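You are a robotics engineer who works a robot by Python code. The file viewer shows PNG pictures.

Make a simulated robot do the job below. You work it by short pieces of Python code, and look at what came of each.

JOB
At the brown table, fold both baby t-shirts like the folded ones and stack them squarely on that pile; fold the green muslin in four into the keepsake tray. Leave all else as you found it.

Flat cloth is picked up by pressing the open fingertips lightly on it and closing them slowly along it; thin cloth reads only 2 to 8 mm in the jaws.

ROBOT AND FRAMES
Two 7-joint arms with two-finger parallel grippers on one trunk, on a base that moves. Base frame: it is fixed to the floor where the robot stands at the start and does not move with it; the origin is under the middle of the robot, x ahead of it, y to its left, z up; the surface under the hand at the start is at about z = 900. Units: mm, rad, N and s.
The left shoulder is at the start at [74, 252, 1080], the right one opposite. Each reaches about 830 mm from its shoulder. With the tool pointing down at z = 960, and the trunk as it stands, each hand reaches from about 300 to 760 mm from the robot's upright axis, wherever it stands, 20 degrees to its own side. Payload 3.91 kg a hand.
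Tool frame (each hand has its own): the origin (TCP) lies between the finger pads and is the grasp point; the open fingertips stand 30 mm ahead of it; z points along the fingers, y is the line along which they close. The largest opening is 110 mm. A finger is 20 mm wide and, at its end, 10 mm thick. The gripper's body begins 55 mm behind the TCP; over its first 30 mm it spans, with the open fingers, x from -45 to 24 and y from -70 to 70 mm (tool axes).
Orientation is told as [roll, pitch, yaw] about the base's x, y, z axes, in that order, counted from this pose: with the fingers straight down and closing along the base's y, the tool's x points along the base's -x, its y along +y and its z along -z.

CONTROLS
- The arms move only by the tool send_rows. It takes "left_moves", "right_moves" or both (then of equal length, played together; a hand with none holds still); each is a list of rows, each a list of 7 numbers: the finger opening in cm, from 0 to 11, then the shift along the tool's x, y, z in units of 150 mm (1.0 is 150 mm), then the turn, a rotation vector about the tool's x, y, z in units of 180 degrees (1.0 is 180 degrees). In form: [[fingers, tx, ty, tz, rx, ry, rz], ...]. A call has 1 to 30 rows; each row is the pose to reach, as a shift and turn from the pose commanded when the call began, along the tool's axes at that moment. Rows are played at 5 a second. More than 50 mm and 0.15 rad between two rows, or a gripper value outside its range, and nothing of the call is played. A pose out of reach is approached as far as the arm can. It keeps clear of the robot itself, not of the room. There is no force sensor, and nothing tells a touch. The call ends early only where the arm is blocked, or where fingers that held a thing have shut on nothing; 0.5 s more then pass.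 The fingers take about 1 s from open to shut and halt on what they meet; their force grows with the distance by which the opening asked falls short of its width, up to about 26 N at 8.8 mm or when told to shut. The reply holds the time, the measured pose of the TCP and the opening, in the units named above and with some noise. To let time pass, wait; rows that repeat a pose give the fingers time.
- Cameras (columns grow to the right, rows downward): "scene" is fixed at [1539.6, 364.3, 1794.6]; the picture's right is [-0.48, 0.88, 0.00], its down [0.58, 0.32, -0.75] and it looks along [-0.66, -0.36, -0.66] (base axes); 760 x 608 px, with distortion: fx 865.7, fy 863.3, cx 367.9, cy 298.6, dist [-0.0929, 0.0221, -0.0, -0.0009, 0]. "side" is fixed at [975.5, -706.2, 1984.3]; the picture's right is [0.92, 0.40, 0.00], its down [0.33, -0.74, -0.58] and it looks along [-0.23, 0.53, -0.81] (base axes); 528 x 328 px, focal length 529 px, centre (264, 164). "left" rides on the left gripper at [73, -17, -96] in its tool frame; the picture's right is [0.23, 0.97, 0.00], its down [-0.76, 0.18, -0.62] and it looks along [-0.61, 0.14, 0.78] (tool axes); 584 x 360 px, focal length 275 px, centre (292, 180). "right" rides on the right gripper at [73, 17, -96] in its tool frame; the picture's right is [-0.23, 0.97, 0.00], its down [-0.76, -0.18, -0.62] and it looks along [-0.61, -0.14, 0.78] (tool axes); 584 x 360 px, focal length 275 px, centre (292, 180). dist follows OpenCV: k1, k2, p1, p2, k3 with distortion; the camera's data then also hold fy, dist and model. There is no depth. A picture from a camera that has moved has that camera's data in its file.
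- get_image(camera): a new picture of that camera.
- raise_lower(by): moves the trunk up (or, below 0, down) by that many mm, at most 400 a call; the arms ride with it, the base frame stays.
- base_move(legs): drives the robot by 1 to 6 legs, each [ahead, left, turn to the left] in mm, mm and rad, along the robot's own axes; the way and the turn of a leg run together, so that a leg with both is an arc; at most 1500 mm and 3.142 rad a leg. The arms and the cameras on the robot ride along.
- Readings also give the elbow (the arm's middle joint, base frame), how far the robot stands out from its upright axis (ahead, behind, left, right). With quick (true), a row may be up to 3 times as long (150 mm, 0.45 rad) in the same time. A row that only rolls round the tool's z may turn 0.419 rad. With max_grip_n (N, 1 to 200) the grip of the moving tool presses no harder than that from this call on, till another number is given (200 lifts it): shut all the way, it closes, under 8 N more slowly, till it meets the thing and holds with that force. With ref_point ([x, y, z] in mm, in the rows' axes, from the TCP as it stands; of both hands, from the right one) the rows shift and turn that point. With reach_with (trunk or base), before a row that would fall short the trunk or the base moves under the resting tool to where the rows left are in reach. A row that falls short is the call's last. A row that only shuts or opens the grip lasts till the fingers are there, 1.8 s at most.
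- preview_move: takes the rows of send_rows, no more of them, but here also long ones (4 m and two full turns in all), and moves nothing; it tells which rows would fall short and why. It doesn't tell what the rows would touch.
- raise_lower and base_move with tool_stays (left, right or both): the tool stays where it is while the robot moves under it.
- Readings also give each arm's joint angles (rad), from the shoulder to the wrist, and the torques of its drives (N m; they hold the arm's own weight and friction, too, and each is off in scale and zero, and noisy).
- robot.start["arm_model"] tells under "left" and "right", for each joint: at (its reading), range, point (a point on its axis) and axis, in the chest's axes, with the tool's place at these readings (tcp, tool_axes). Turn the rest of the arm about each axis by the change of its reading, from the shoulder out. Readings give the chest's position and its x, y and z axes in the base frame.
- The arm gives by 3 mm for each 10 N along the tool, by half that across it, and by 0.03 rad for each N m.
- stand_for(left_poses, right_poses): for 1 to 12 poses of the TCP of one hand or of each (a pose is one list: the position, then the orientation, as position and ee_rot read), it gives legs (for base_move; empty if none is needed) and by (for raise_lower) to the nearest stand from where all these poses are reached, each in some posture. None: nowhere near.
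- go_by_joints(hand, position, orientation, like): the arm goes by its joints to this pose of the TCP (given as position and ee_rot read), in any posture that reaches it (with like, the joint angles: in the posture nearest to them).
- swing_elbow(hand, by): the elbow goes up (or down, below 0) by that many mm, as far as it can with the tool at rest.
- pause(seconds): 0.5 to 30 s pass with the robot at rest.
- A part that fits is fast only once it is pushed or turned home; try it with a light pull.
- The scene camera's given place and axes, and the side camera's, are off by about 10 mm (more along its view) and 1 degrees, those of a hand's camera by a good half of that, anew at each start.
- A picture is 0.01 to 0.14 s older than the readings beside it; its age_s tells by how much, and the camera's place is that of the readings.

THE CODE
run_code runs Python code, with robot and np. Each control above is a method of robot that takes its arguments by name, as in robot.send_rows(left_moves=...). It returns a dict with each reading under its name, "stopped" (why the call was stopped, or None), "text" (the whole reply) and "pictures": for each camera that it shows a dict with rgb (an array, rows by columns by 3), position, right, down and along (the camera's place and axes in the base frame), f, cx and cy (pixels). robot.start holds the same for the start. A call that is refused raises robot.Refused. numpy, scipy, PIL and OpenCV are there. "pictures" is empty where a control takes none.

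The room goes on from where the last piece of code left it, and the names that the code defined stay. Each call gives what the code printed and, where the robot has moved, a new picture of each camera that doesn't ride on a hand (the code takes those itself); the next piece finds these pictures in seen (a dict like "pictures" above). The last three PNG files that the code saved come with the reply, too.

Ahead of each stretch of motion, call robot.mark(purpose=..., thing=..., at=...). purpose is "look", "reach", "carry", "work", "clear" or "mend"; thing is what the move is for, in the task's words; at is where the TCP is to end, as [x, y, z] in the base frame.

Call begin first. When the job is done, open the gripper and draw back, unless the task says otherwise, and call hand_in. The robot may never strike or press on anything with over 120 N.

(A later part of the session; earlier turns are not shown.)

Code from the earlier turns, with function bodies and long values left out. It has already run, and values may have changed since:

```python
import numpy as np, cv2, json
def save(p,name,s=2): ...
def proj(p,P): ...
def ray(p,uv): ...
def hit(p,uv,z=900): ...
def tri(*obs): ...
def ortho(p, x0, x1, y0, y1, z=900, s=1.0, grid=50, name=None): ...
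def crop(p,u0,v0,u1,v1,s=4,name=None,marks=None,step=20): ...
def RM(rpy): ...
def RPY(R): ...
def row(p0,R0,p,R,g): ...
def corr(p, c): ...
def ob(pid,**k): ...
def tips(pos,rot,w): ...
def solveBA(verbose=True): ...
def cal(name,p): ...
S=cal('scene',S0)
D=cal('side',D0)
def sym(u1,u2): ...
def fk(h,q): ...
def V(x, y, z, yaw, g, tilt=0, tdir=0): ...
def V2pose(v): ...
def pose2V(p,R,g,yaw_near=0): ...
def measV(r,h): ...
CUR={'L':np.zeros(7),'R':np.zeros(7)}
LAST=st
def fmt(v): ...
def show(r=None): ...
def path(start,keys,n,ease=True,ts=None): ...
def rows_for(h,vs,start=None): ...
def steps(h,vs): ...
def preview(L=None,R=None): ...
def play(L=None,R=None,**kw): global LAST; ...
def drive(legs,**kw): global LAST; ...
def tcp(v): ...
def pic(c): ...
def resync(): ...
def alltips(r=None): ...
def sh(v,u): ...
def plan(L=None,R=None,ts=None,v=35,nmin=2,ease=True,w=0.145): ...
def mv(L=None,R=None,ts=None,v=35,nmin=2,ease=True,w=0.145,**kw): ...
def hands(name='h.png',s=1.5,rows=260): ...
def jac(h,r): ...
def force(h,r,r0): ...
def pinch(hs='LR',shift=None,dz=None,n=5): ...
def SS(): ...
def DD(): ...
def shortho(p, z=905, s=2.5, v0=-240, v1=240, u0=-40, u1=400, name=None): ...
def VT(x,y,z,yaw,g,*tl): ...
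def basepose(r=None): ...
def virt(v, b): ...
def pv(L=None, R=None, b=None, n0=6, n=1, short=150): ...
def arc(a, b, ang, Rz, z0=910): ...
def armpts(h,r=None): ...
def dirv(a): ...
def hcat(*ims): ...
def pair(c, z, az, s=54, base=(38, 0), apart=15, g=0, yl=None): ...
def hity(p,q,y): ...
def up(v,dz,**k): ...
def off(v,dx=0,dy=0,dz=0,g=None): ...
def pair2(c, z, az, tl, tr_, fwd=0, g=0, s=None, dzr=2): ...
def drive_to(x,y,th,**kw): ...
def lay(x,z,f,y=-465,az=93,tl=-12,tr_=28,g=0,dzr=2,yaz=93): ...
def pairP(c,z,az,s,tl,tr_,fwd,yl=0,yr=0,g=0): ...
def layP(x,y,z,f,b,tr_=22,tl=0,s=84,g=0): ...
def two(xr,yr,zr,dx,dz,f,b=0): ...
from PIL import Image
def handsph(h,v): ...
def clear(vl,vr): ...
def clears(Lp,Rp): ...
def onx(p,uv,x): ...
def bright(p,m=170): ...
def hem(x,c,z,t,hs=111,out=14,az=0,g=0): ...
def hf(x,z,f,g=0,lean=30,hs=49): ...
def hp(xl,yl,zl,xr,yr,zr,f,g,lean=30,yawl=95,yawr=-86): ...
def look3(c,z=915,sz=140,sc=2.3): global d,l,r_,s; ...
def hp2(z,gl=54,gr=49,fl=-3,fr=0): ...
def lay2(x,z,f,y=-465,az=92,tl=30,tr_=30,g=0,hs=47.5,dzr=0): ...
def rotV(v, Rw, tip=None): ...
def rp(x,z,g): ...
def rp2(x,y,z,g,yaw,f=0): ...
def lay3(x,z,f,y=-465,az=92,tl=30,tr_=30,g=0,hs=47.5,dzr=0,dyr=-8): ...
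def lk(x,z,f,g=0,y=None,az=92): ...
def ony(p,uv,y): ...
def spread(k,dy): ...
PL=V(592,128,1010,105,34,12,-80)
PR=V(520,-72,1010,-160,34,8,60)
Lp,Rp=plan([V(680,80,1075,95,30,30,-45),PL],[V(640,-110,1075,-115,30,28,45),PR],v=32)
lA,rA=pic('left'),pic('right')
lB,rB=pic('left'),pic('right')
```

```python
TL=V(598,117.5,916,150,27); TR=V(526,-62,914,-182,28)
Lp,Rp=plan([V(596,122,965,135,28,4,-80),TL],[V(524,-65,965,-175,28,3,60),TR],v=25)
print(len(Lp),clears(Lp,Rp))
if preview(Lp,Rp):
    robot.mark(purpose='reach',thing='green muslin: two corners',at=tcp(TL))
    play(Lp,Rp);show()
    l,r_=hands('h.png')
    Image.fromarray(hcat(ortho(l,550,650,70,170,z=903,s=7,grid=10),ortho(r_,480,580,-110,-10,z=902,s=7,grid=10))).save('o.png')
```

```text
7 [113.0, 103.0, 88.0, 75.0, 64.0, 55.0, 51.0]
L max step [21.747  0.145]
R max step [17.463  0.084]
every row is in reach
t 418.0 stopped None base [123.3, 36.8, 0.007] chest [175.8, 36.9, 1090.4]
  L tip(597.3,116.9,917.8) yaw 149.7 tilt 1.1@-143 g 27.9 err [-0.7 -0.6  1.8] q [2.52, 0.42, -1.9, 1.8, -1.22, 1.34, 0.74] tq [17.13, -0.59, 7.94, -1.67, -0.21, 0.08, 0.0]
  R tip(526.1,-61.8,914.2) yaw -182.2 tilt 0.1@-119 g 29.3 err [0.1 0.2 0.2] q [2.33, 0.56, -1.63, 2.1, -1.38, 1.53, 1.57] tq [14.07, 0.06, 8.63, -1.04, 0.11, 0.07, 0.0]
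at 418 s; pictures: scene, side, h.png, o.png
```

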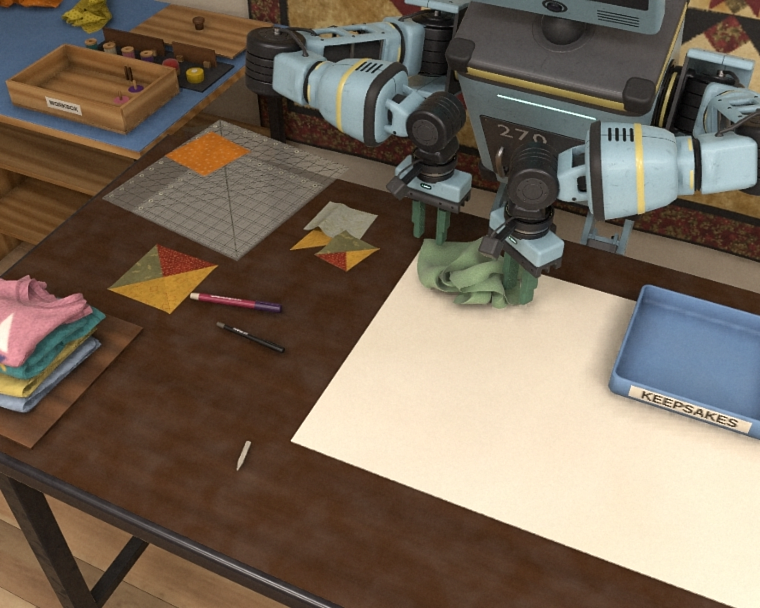

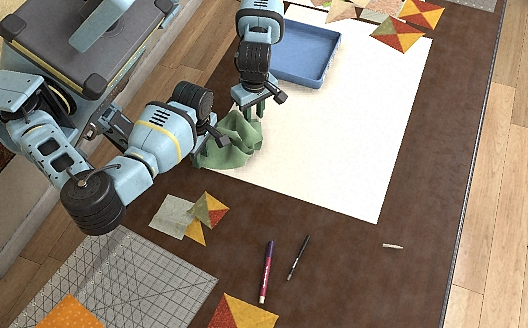

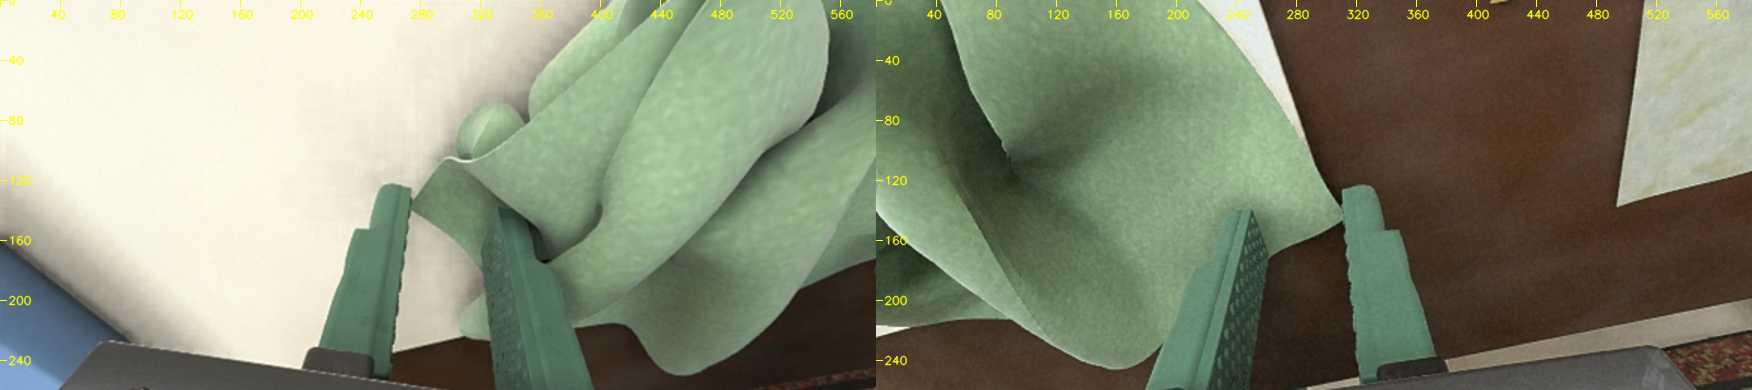

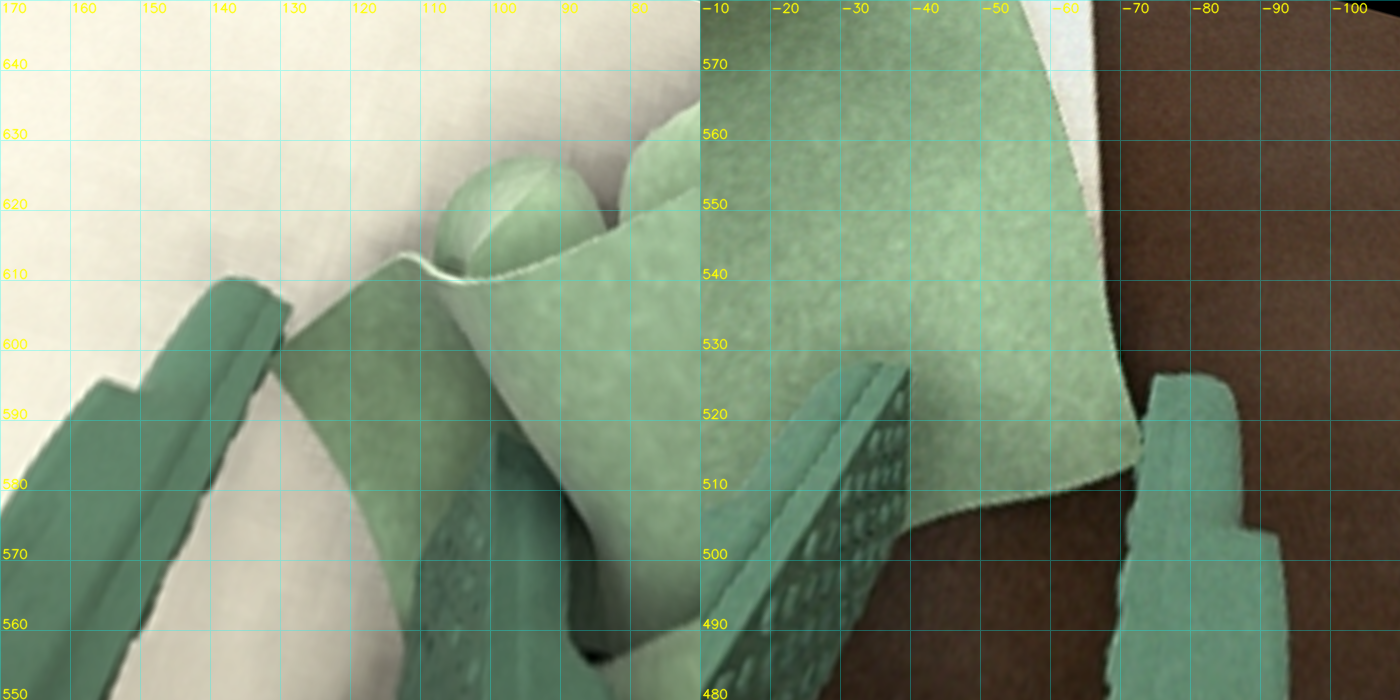

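```python
r0=LAST
play([off(CUR['L'],0.5,1.5,-7),off(CUR['L'],1,2,-14)],[off(CUR['R'],-1,-0.5,-7),off(CUR['R'],-2,-1,-14)]);show()
print(force('L',LAST,r0),force('R',LAST,r0))
l,r_=hands('h.png')
```

```text
t 419.1 stopped None base [123.3, 36.8, 0.007] chest [175.1, 36.7, 1090.3]
  L tip(597.5,118.4,905.1) yaw 149.6 tilt 1.0@-144 g 26.7 err [-1.5 -1.1  3.1] q [2.5, 0.42, -1.91, 1.8, -1.24, 1.33, 0.74] tq [16.2, -0.98, 7.46, -1.34, -0.18, 0.1, 0.0]
  R tip(524.4,-62.3,901.8) yaw -182.2 tilt 0.1@88 g 29.0 err [0.4 0.7 1.8] q [2.31, 0.57, -1.65, 2.12, -1.41, 1.51, 1.58] tq [12.99, 0.08, 6.94, -0.68, 0.08, -0.07, 0.04]
[0.3 0.5 2.1] [0.1 0.6 4.1]
at 419 s; pictures: scene, side, h.png
```

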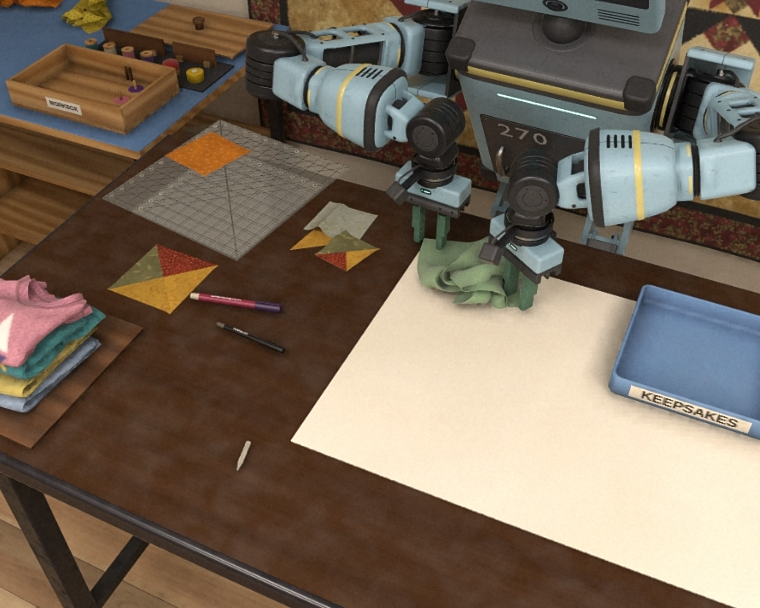

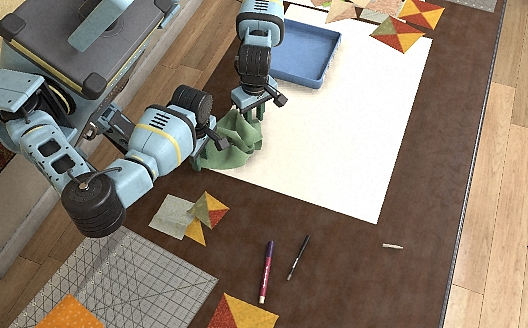

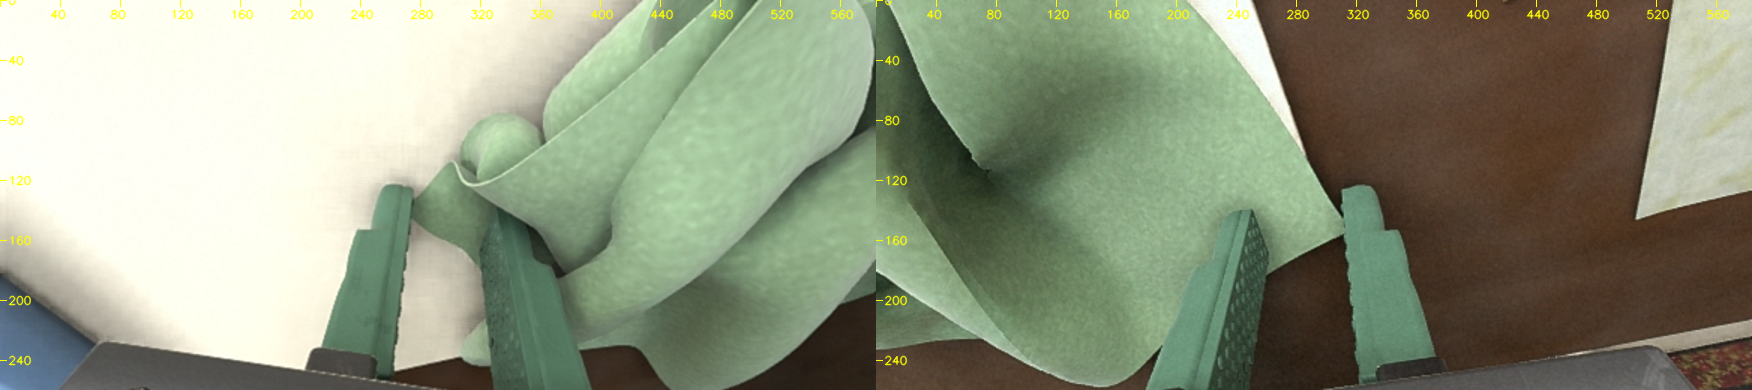

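```python
pinch('LR',shift={'L':dirv(60)*6,'R':(0,5)},dz={'L':-1,'R':-0.5},n=5);show()
l,r_=hands('h.png')
```

```text
t 421.5 stopped None base [123.3, 36.8, 0.007] chest [175.0, 36.5, 1090.3]
  L tip(600.4,122.5,905.4) yaw 149.8 tilt 0.6@-149 g 1.5 err [-1.6 -2.2  4.4] q [2.5, 0.43, -1.91, 1.8, -1.25, 1.33, 0.74] tq [15.96, -0.6, 5.69, -1.08, -0.41, 0.51, -0.01]
  R tip(523.6,-58.2,901.9) yaw -182.2 tilt 0.0@180 g 0.0 err [-0.4 -0.2  2.4] q [2.31, 0.56, -1.64, 2.11, -1.42, 1.51, 1.59] tq [13.47, 0.22, 7.09, -0.38, 0.16, -0.1, 0.07]
at 421 s; pictures: scene, side, h.png
```

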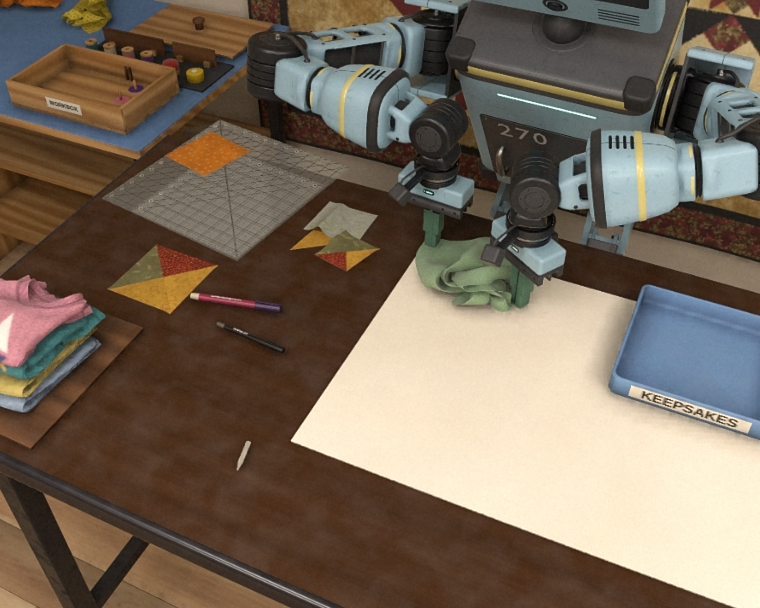

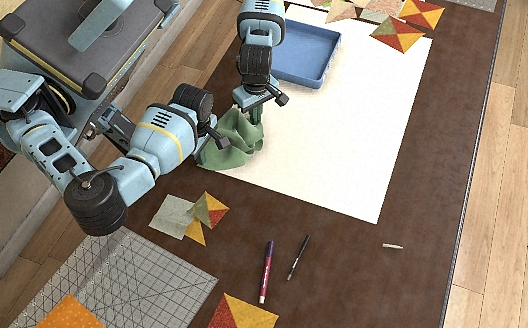

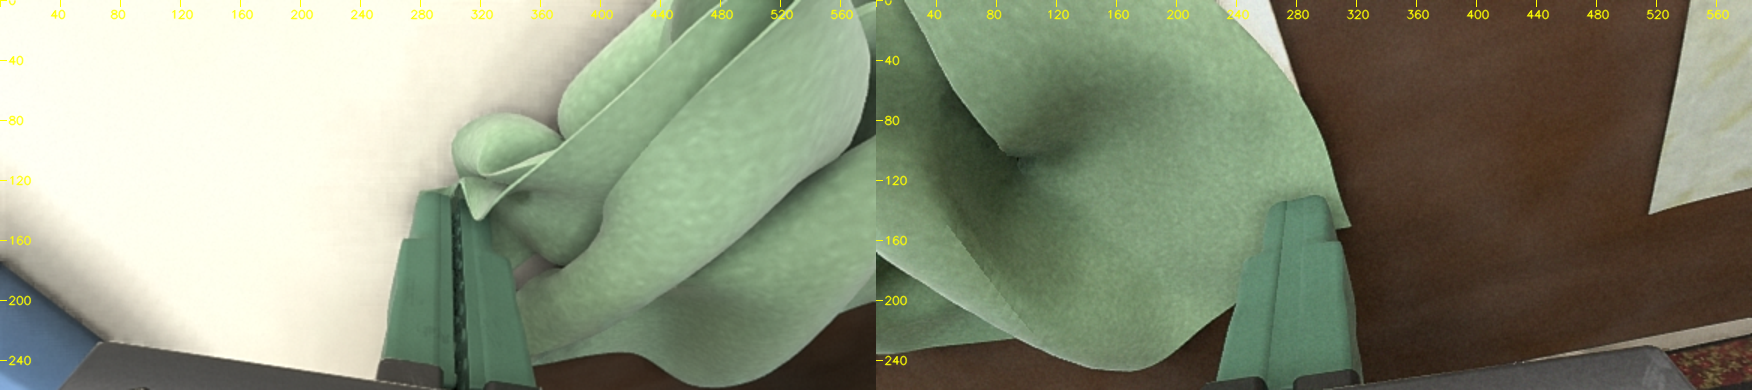

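```python
print(hit(r_,(316,151),902))
cA=hit(r_,(316,151),902)
def ra(z,g,x=523,y=-55): return V(x,y,z,-182,g)
yc=cA[1]+8+17
print(yc)
Rp=[ra(906,0,y=-57),ra(911,20,y=yc),ra(909,34,y=yc),ra(903,34,y=yc),ra(897.5,34,y=yc)]
robot.mark(purpose='mend',thing='green muslin: right corner',at=tcp(Rp[-1]))
play(None,Rp);show(); print(force('R',LAST,r0))
l,r_=hands('h.png')
ortho(r_,480,580,-110,-10,z=902,s=7,grid=10,name='o.png');
```

```text
[515.02005299 -71.74799479 902.        ]
-46.74799479454937
t 422.7 stopped None base [123.3, 36.7, 0.007] chest [174.6, 36.5, 1090.4]
  L tip(600.4,122.8,905.4) yaw 149.8 tilt 0.5@-156 g 1.5 err [-1.6 -1.9  4.4] q [2.5, 0.43, -1.91, 1.8, -1.25, 1.33, 0.74] tq [15.87, -1.05, 6.15, -1.16, -0.14, 0.32, -0.04]
  R tip(522.8,-46.8,901.7) yaw -182.1 tilt 0.2@43 g 34.3 err [-0.2 -0.1  4.2] q [2.3, 0.52, -1.64, 2.1, -1.42, 1.51, 1.61] tq [11.79, 0.03, 6.09, -1.2, -0.24, -0.33, 0.04]
[-2.1 -0.6  8.3]
at 423 s; pictures: scene, side, h.png, o.png
```

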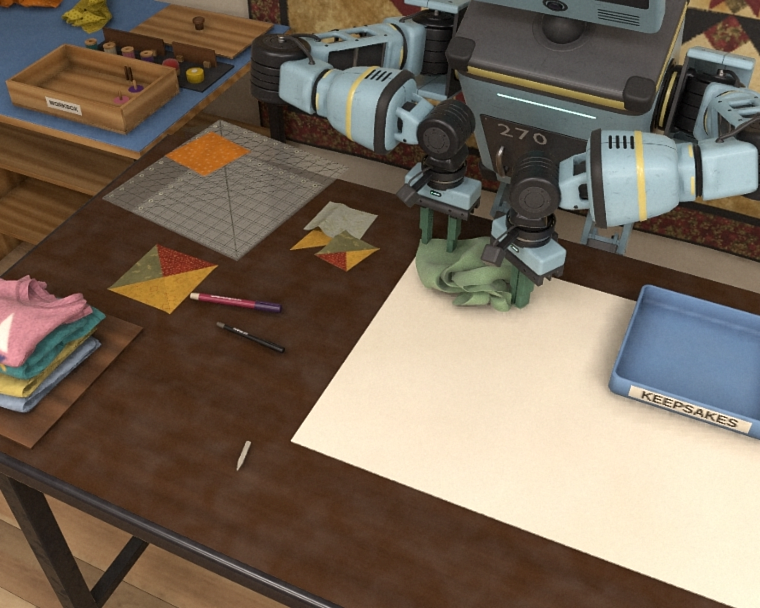

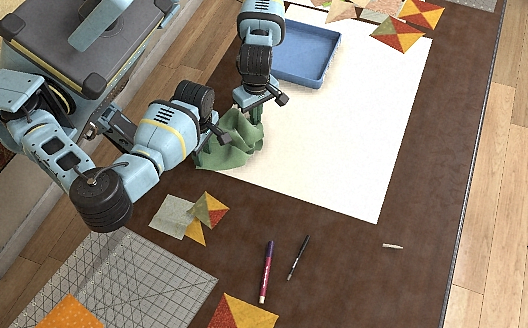

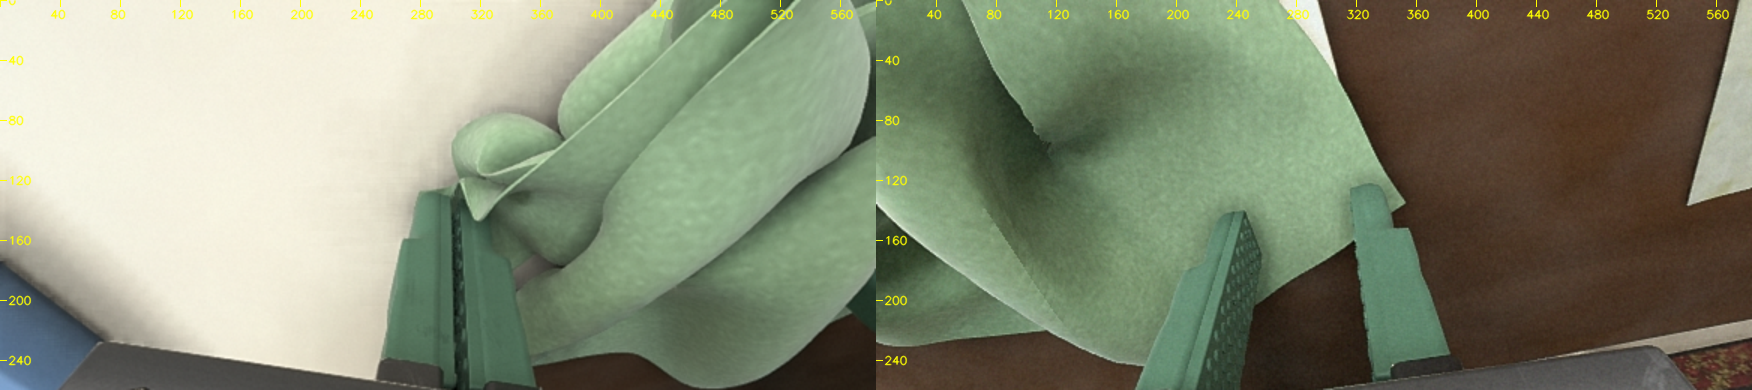

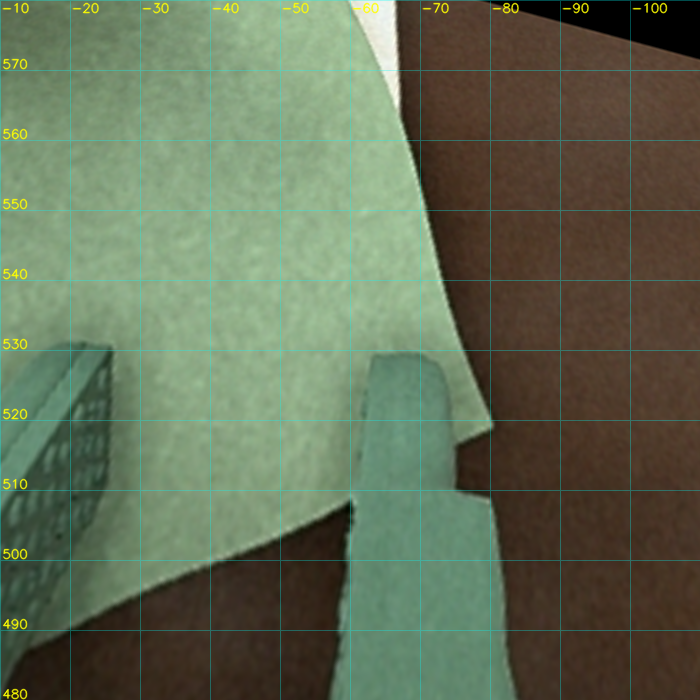

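```python
Rp=[ra(905,34,x=524,y=-48),ra(905,31,x=526,y=-54),ra(897.5,31,x=526,y=-54)]
play(None,Rp)
r1_=pic('right')
pinch('R',n=6);show()
l,r_=hands('h.png')
Image.fromarray(hcat(ortho(r1_,480,580,-110,-10,z=902,s=7,grid=10),crop(r_,200,60,380,220,4.4))).save('o.png')
```

```text
t 436.2 stopped None base [123.3, 36.8, 0.007] chest [174.9, 36.7, 1090.3]
  L tip(600.6,123.2,905.2) yaw 149.8 tilt 0.5@-156 g 1.5 err [-1.4 -1.5  4.2] q [2.5, 0.43, -1.91, 1.8, -1.25, 1.33, 0.74] tq [16.32, -1.45, 6.52, -1.07, -0.2, 0.2, 0.0]
  R tip(525.8,-53.7,901.7) yaw -182.0 tilt 0.2@32 g 2.2 err [-0.2  0.3  4.2] q [2.3, 0.54, -1.64, 2.1, -1.42, 1.52, 1.58] tq [12.09, -0.5, 5.97, -0.25, 0.18, -0.02, 0.04]
at 436 s; pictures: scene, side, h.png, o.png
```

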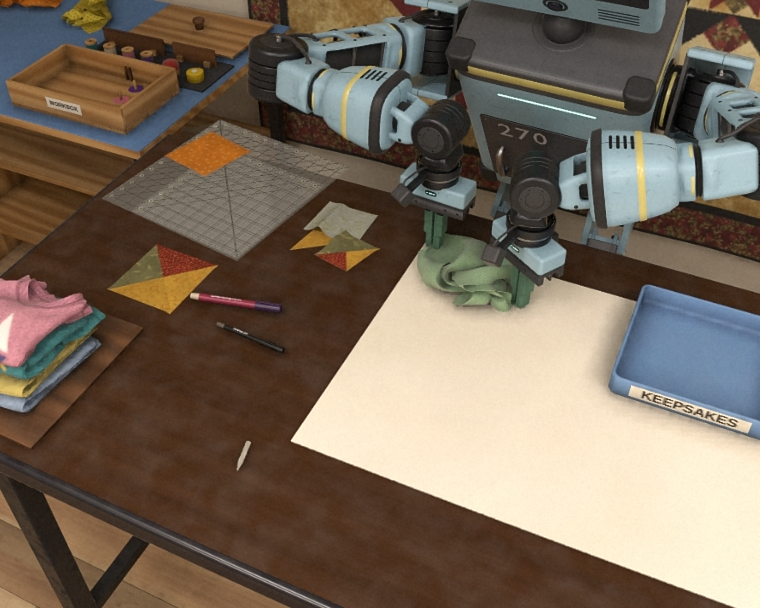

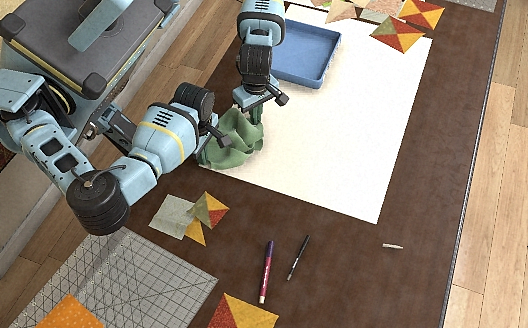

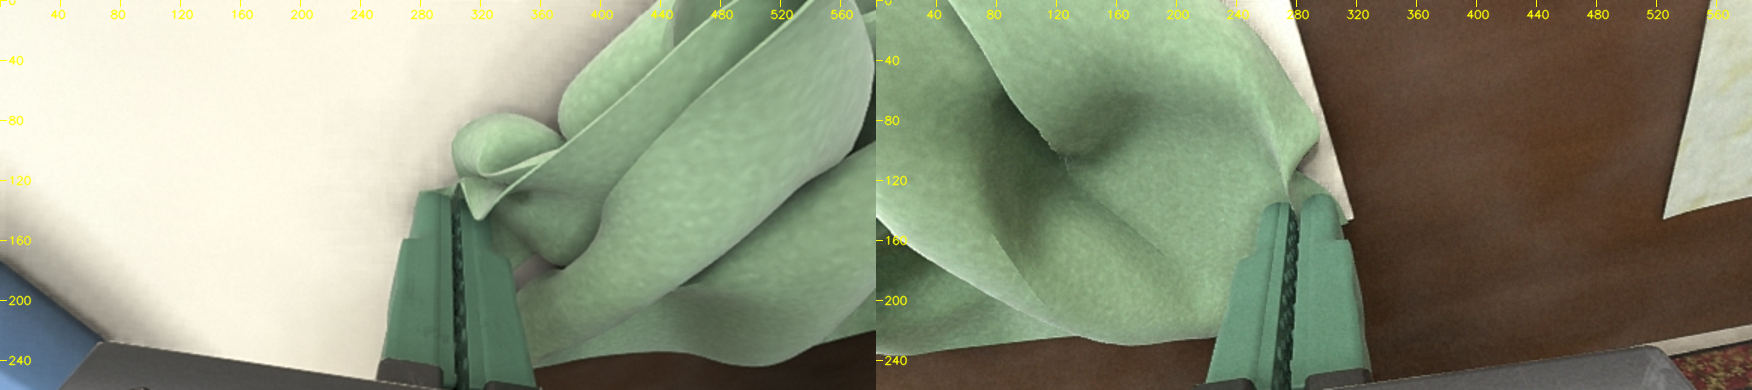

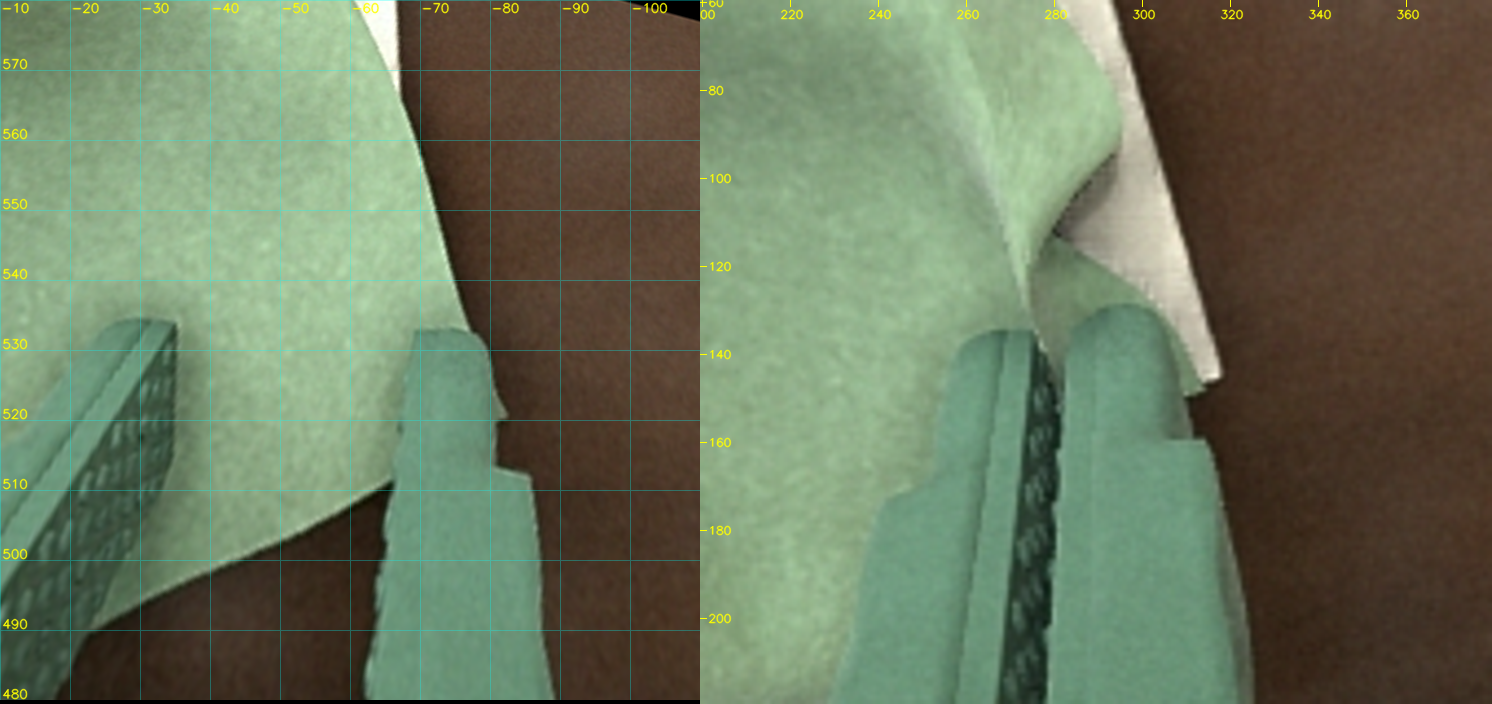

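```python
Lk=[V(603,130,950,148,0),V(630,175,1040,138,0,8,-80),V(660,205,1130,128,0,15,-70)]
Rk=[V(530,-55,947,-180,0),V(585,-58,1040,-163,0,8,80),V(650,-62,1130,-145,0,15,70)]
Lp,Rp=plan(Lk,Rk,v=26)
print(len(Lp),min(clears(Lp,Rp)))
if preview(Lp,Rp):
    robot.mark(purpose='work',thing='green muslin: lift and spread',at=tcp(Lp[-1]))
    play(Lp,Rp);show()
    s=pic('scene');d=pic('side');l,r_=hands('h.png',rows=360)
    Image.fromarray(hcat(crop(s,360,140,620,360,4),crop(d,190,40,330,190,5.8))).save('c.png')
```

```text
14 53.0
L max step [23.949  0.059]
R max step [24.931  0.089]
every row is in reach
t 439.8 stopped None base [123.3, 36.8, 0.007] chest [175.9, 36.6, 1089.5]
  L tip(662.2,205.3,1129.9) yaw 127.8 tilt 15.1@-74 g 1.5 err [ 2.2  0.3 -0.1] q [2.68, 0.62, -1.64, 1.41, -1.03, 1.66, -0.04] tq [18.24, -2.95, 8.02, -2.18, -0.06, -0.18, 0.12]
  R tip(650.4,-61.6,1129.8) yaw -145.0 tilt 15.1@70 g 2.2 err [ 0.4  0.4 -0.2] q [2.48, 0.48, -1.31, 1.45, -1.23, 1.77, 0.49] tq [16.29, 0.19, 8.32, -1.14, 0.1, -0.37, 0.04]
at 440 s; pictures: scene, side, h.png, c.png
```

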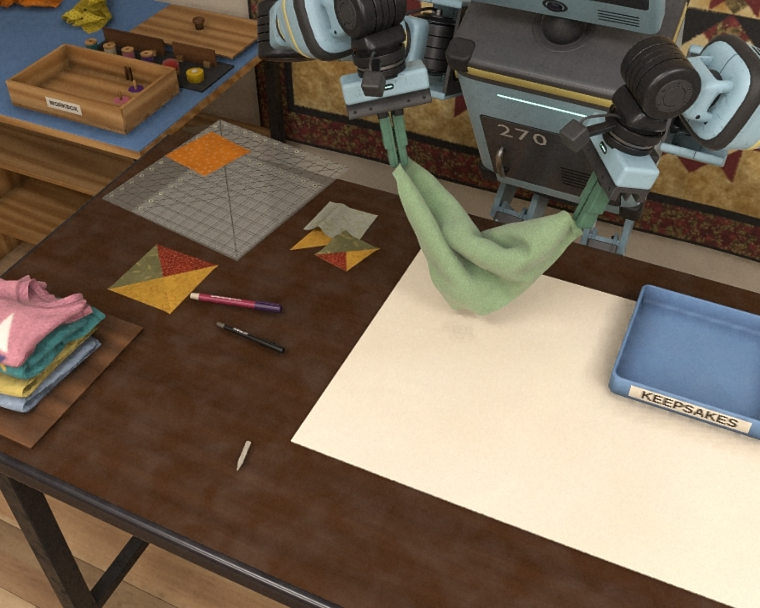

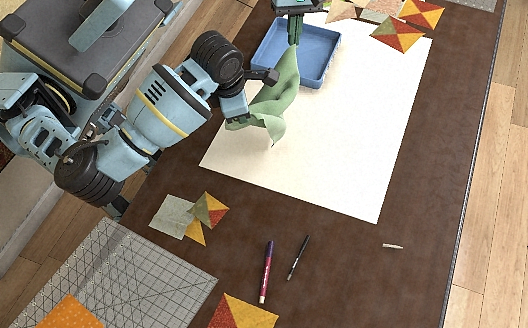

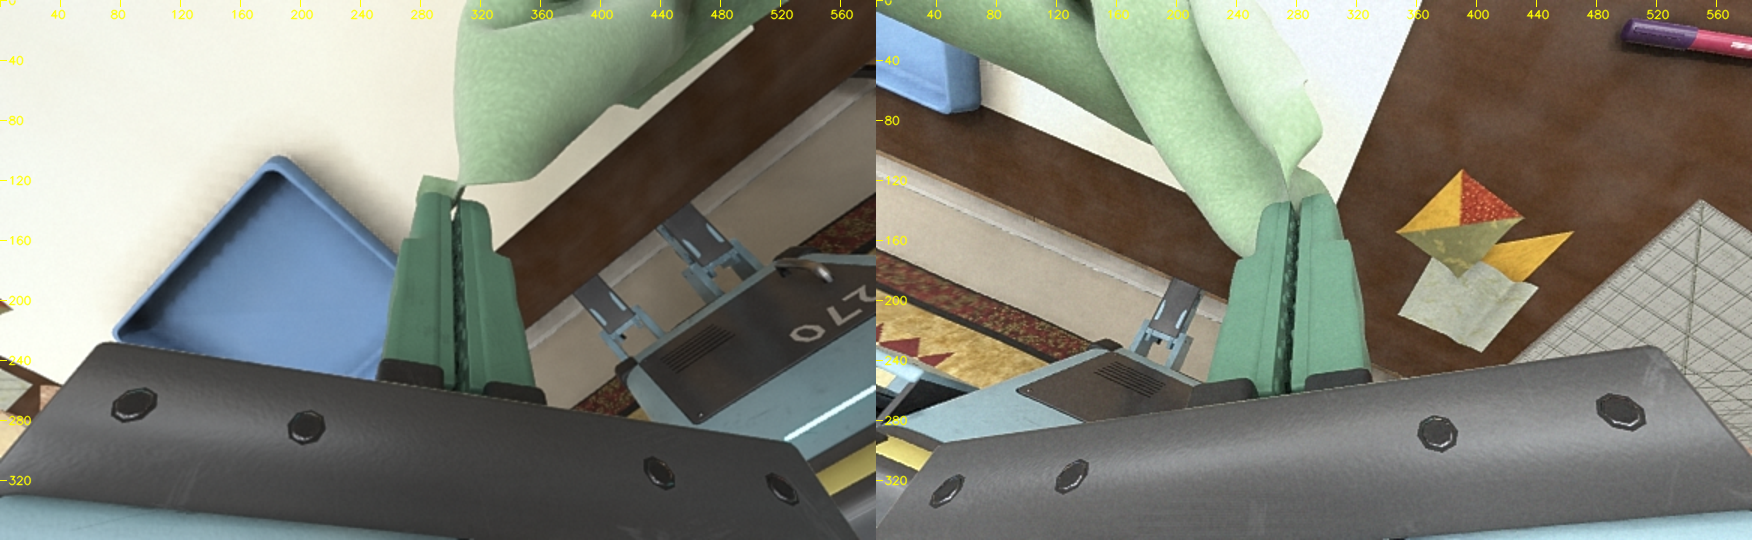

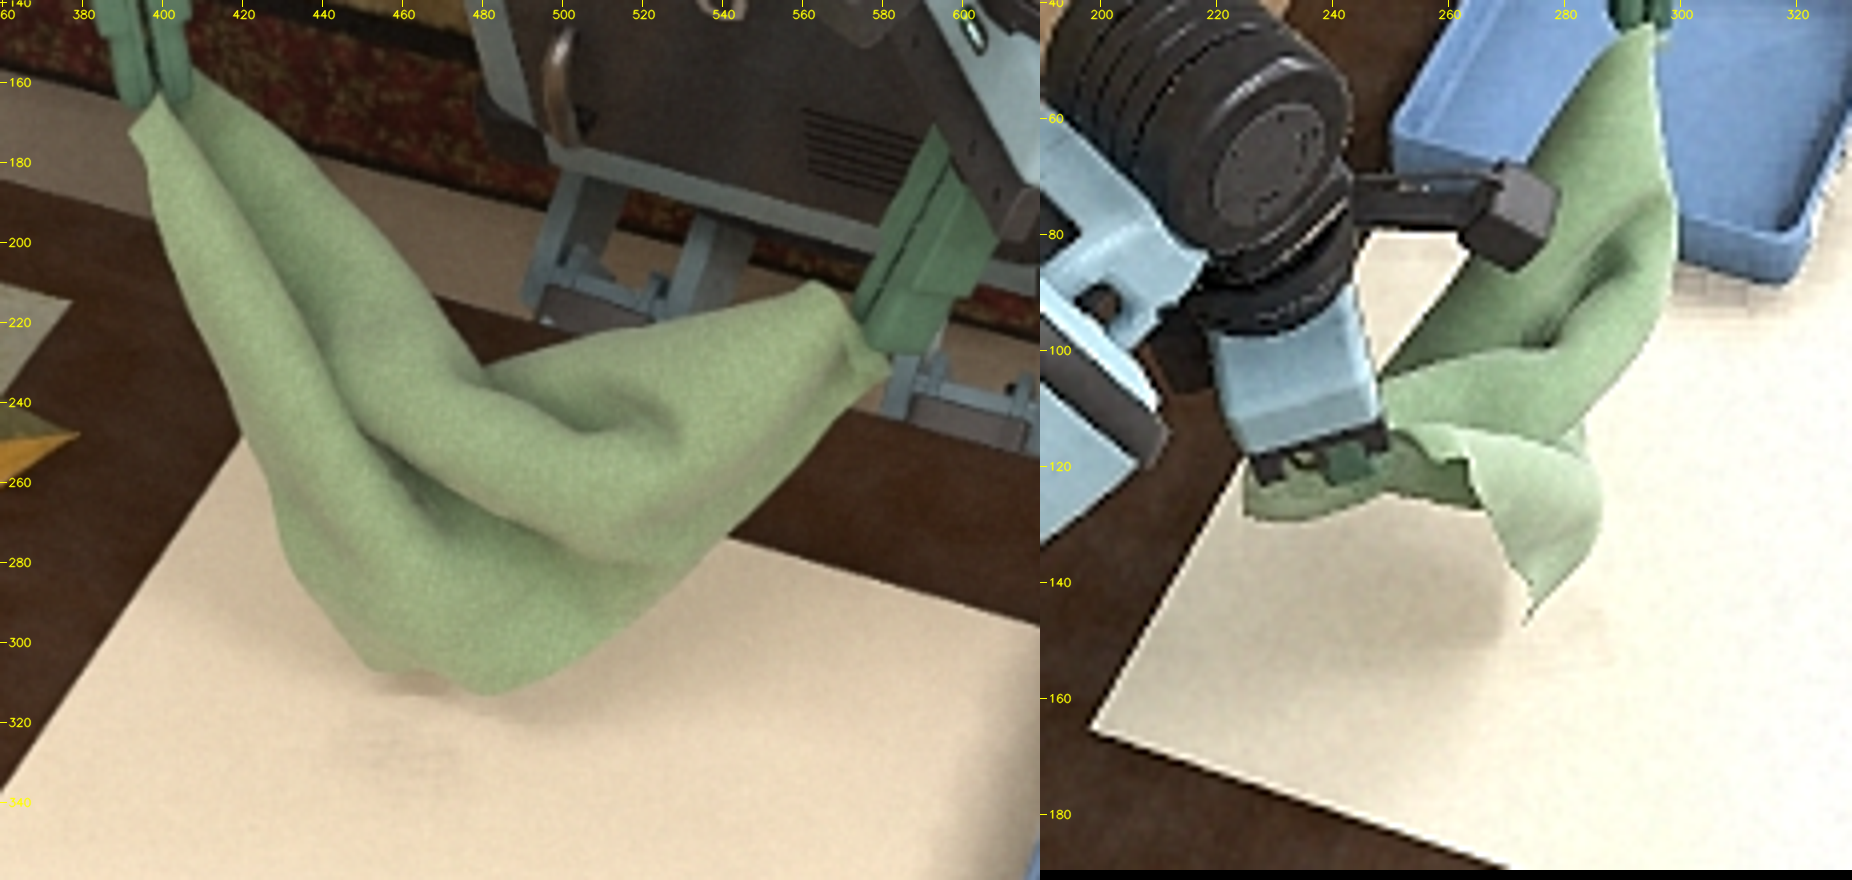

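```python
print('D',tri((d,(225,128.5)),(l,(502,18))),hit(d,(225,128.5),902))
print('C',tri((d,(273,147)),(r_,(287,53))),hit(d,(273,147),902))
Image.fromarray(hcat(crop(l,280,0,540,160,4),crop(r_,100,0,330,180,4))).save('h.png')
Image.fromarray(hcat(ortho(d,480,720,-60,180,z=902,s=3,grid=20),ortho(l,480,720,-60,180,z=902,s=3,grid=20))).save('o.png')
```

```text
D (array([576. ,  -7.1, 998.9]), [2.5, 2.5]) [533.21022236  62.7916114  902.        ]
C (array([ 687.4,  -18.7, 1004.9]), [15.1, 15.1]) [673.04844135  57.11445297 902.        ]
at 440 s; pictures: h.png, o.png
```

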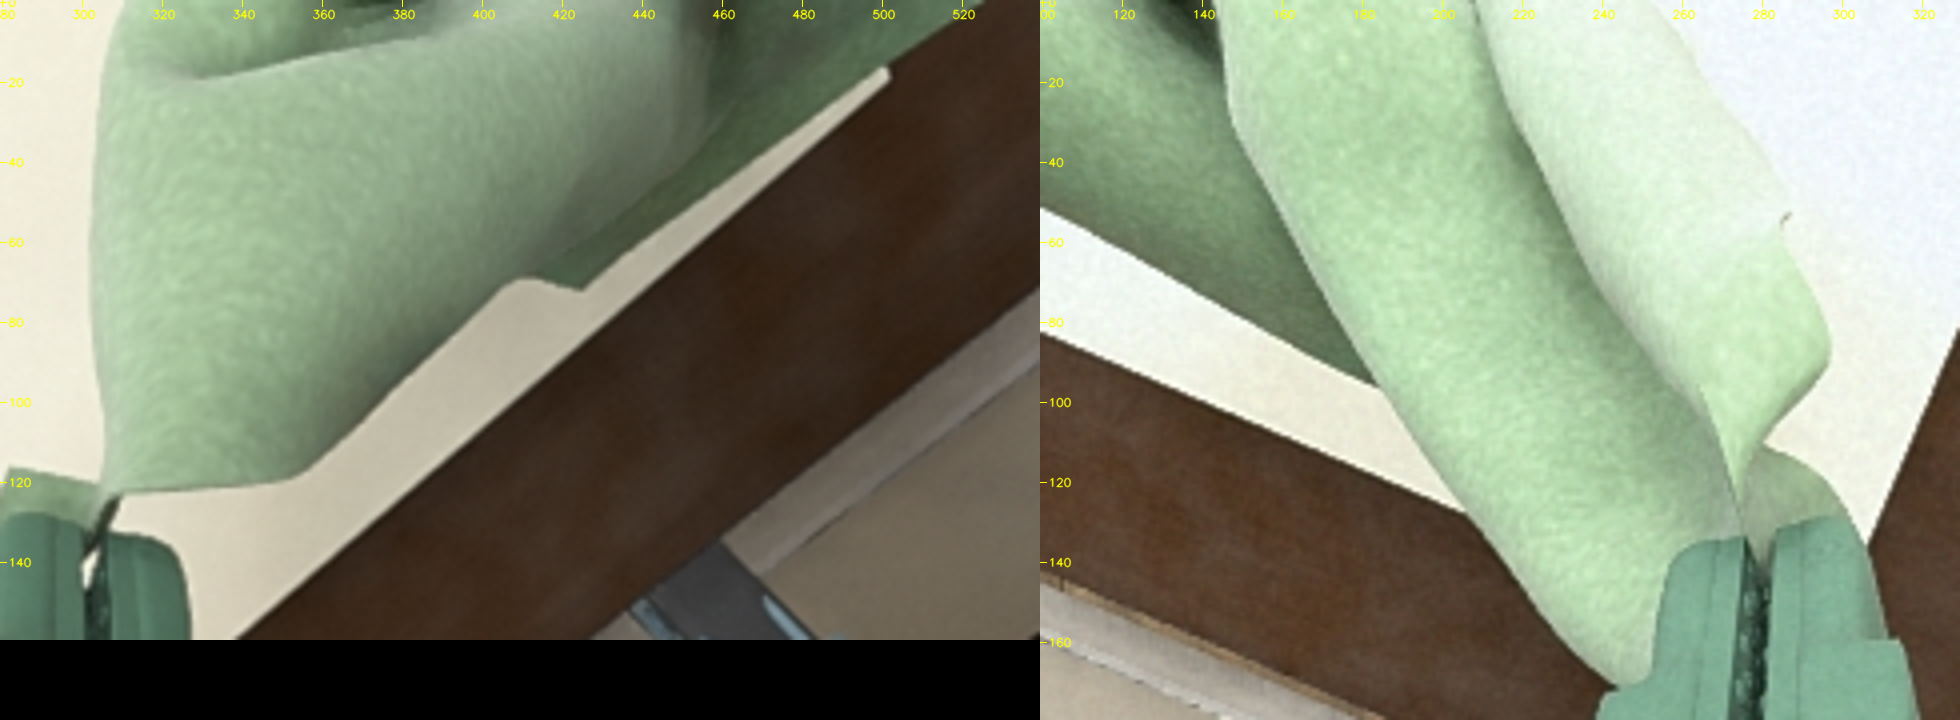

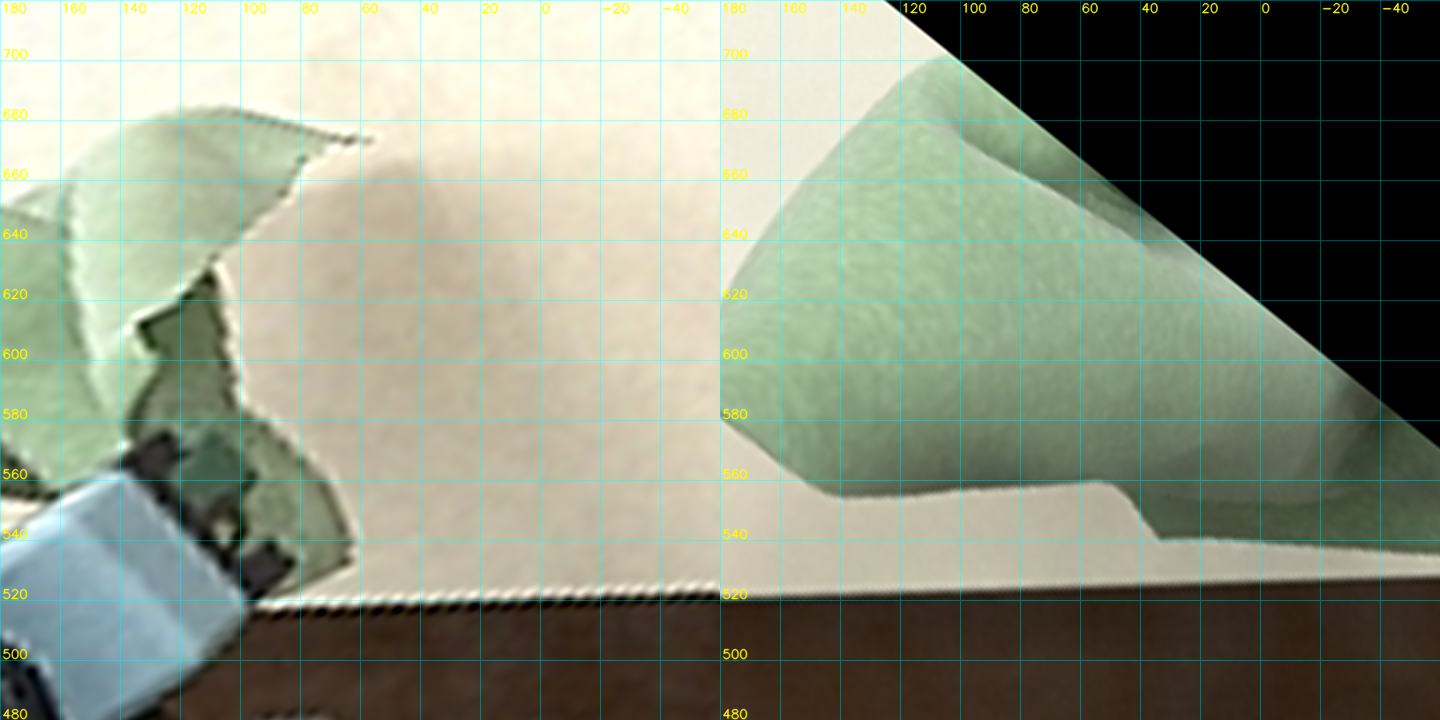

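```python
Lk=[V(705,210,1085,125,0,13,-60),V(755,208,1010,120,0,10,-45),V(780,200,945,115,0,8,-30)]
Rk=[V(685,-64,1100,-155,0,14,60),V(715,-66,1065,-168,0,12,50),V(730,-68,1045,-178,0,12,45)]
Lp,Rp=plan(Lk,Rk,v=26)
print(len(Lp),min(clears(Lp,Rp)))
if preview(Lp,Rp):
    robot.mark(purpose='work',thing='green muslin: lay its free corner flat',at=tcp(Lp[-1]))
    play(Lp,Rp);show()
    s=pic('scene');d=pic('side');l,r_=hands('h.png',rows=360)
    Image.fromarray(hcat(crop(s,360,200,620,420,4),crop(d,190,40,330,190,5.8))).save('c.png')
```

```text
11 162.0
L max step [25.61   0.034]
R max step [14.957  0.072]
every row is in reach
t 444.1 stopped None base [123.3, 36.8, 0.007] chest [176.1, 36.7, 1089.2]
  L tip(780.0,198.5,943.7) yaw 114.7 tilt 7.7@-35 g 1.5 err [-0.  -1.5 -1.3] q [2.37, 0.39, -1.79, 1.12, -1.32, 1.44, -0.44] tq [22.33, -1.38, 7.94, -0.69, -0.2, -0.09, -0.05]
  R tip(730.2,-68.2,1044.2) yaw -178.1 tilt 11.9@46 g 2.2 err [ 0.2 -0.2 -0.8] q [2.41, 0.41, -1.48, 1.29, -1.39, 1.63, 0.89] tq [19.03, 1.06, 8.39, -0.84, 0.03, -0.3, 0.01]
at 444 s; pictures: scene, side, h.png, c.png
```

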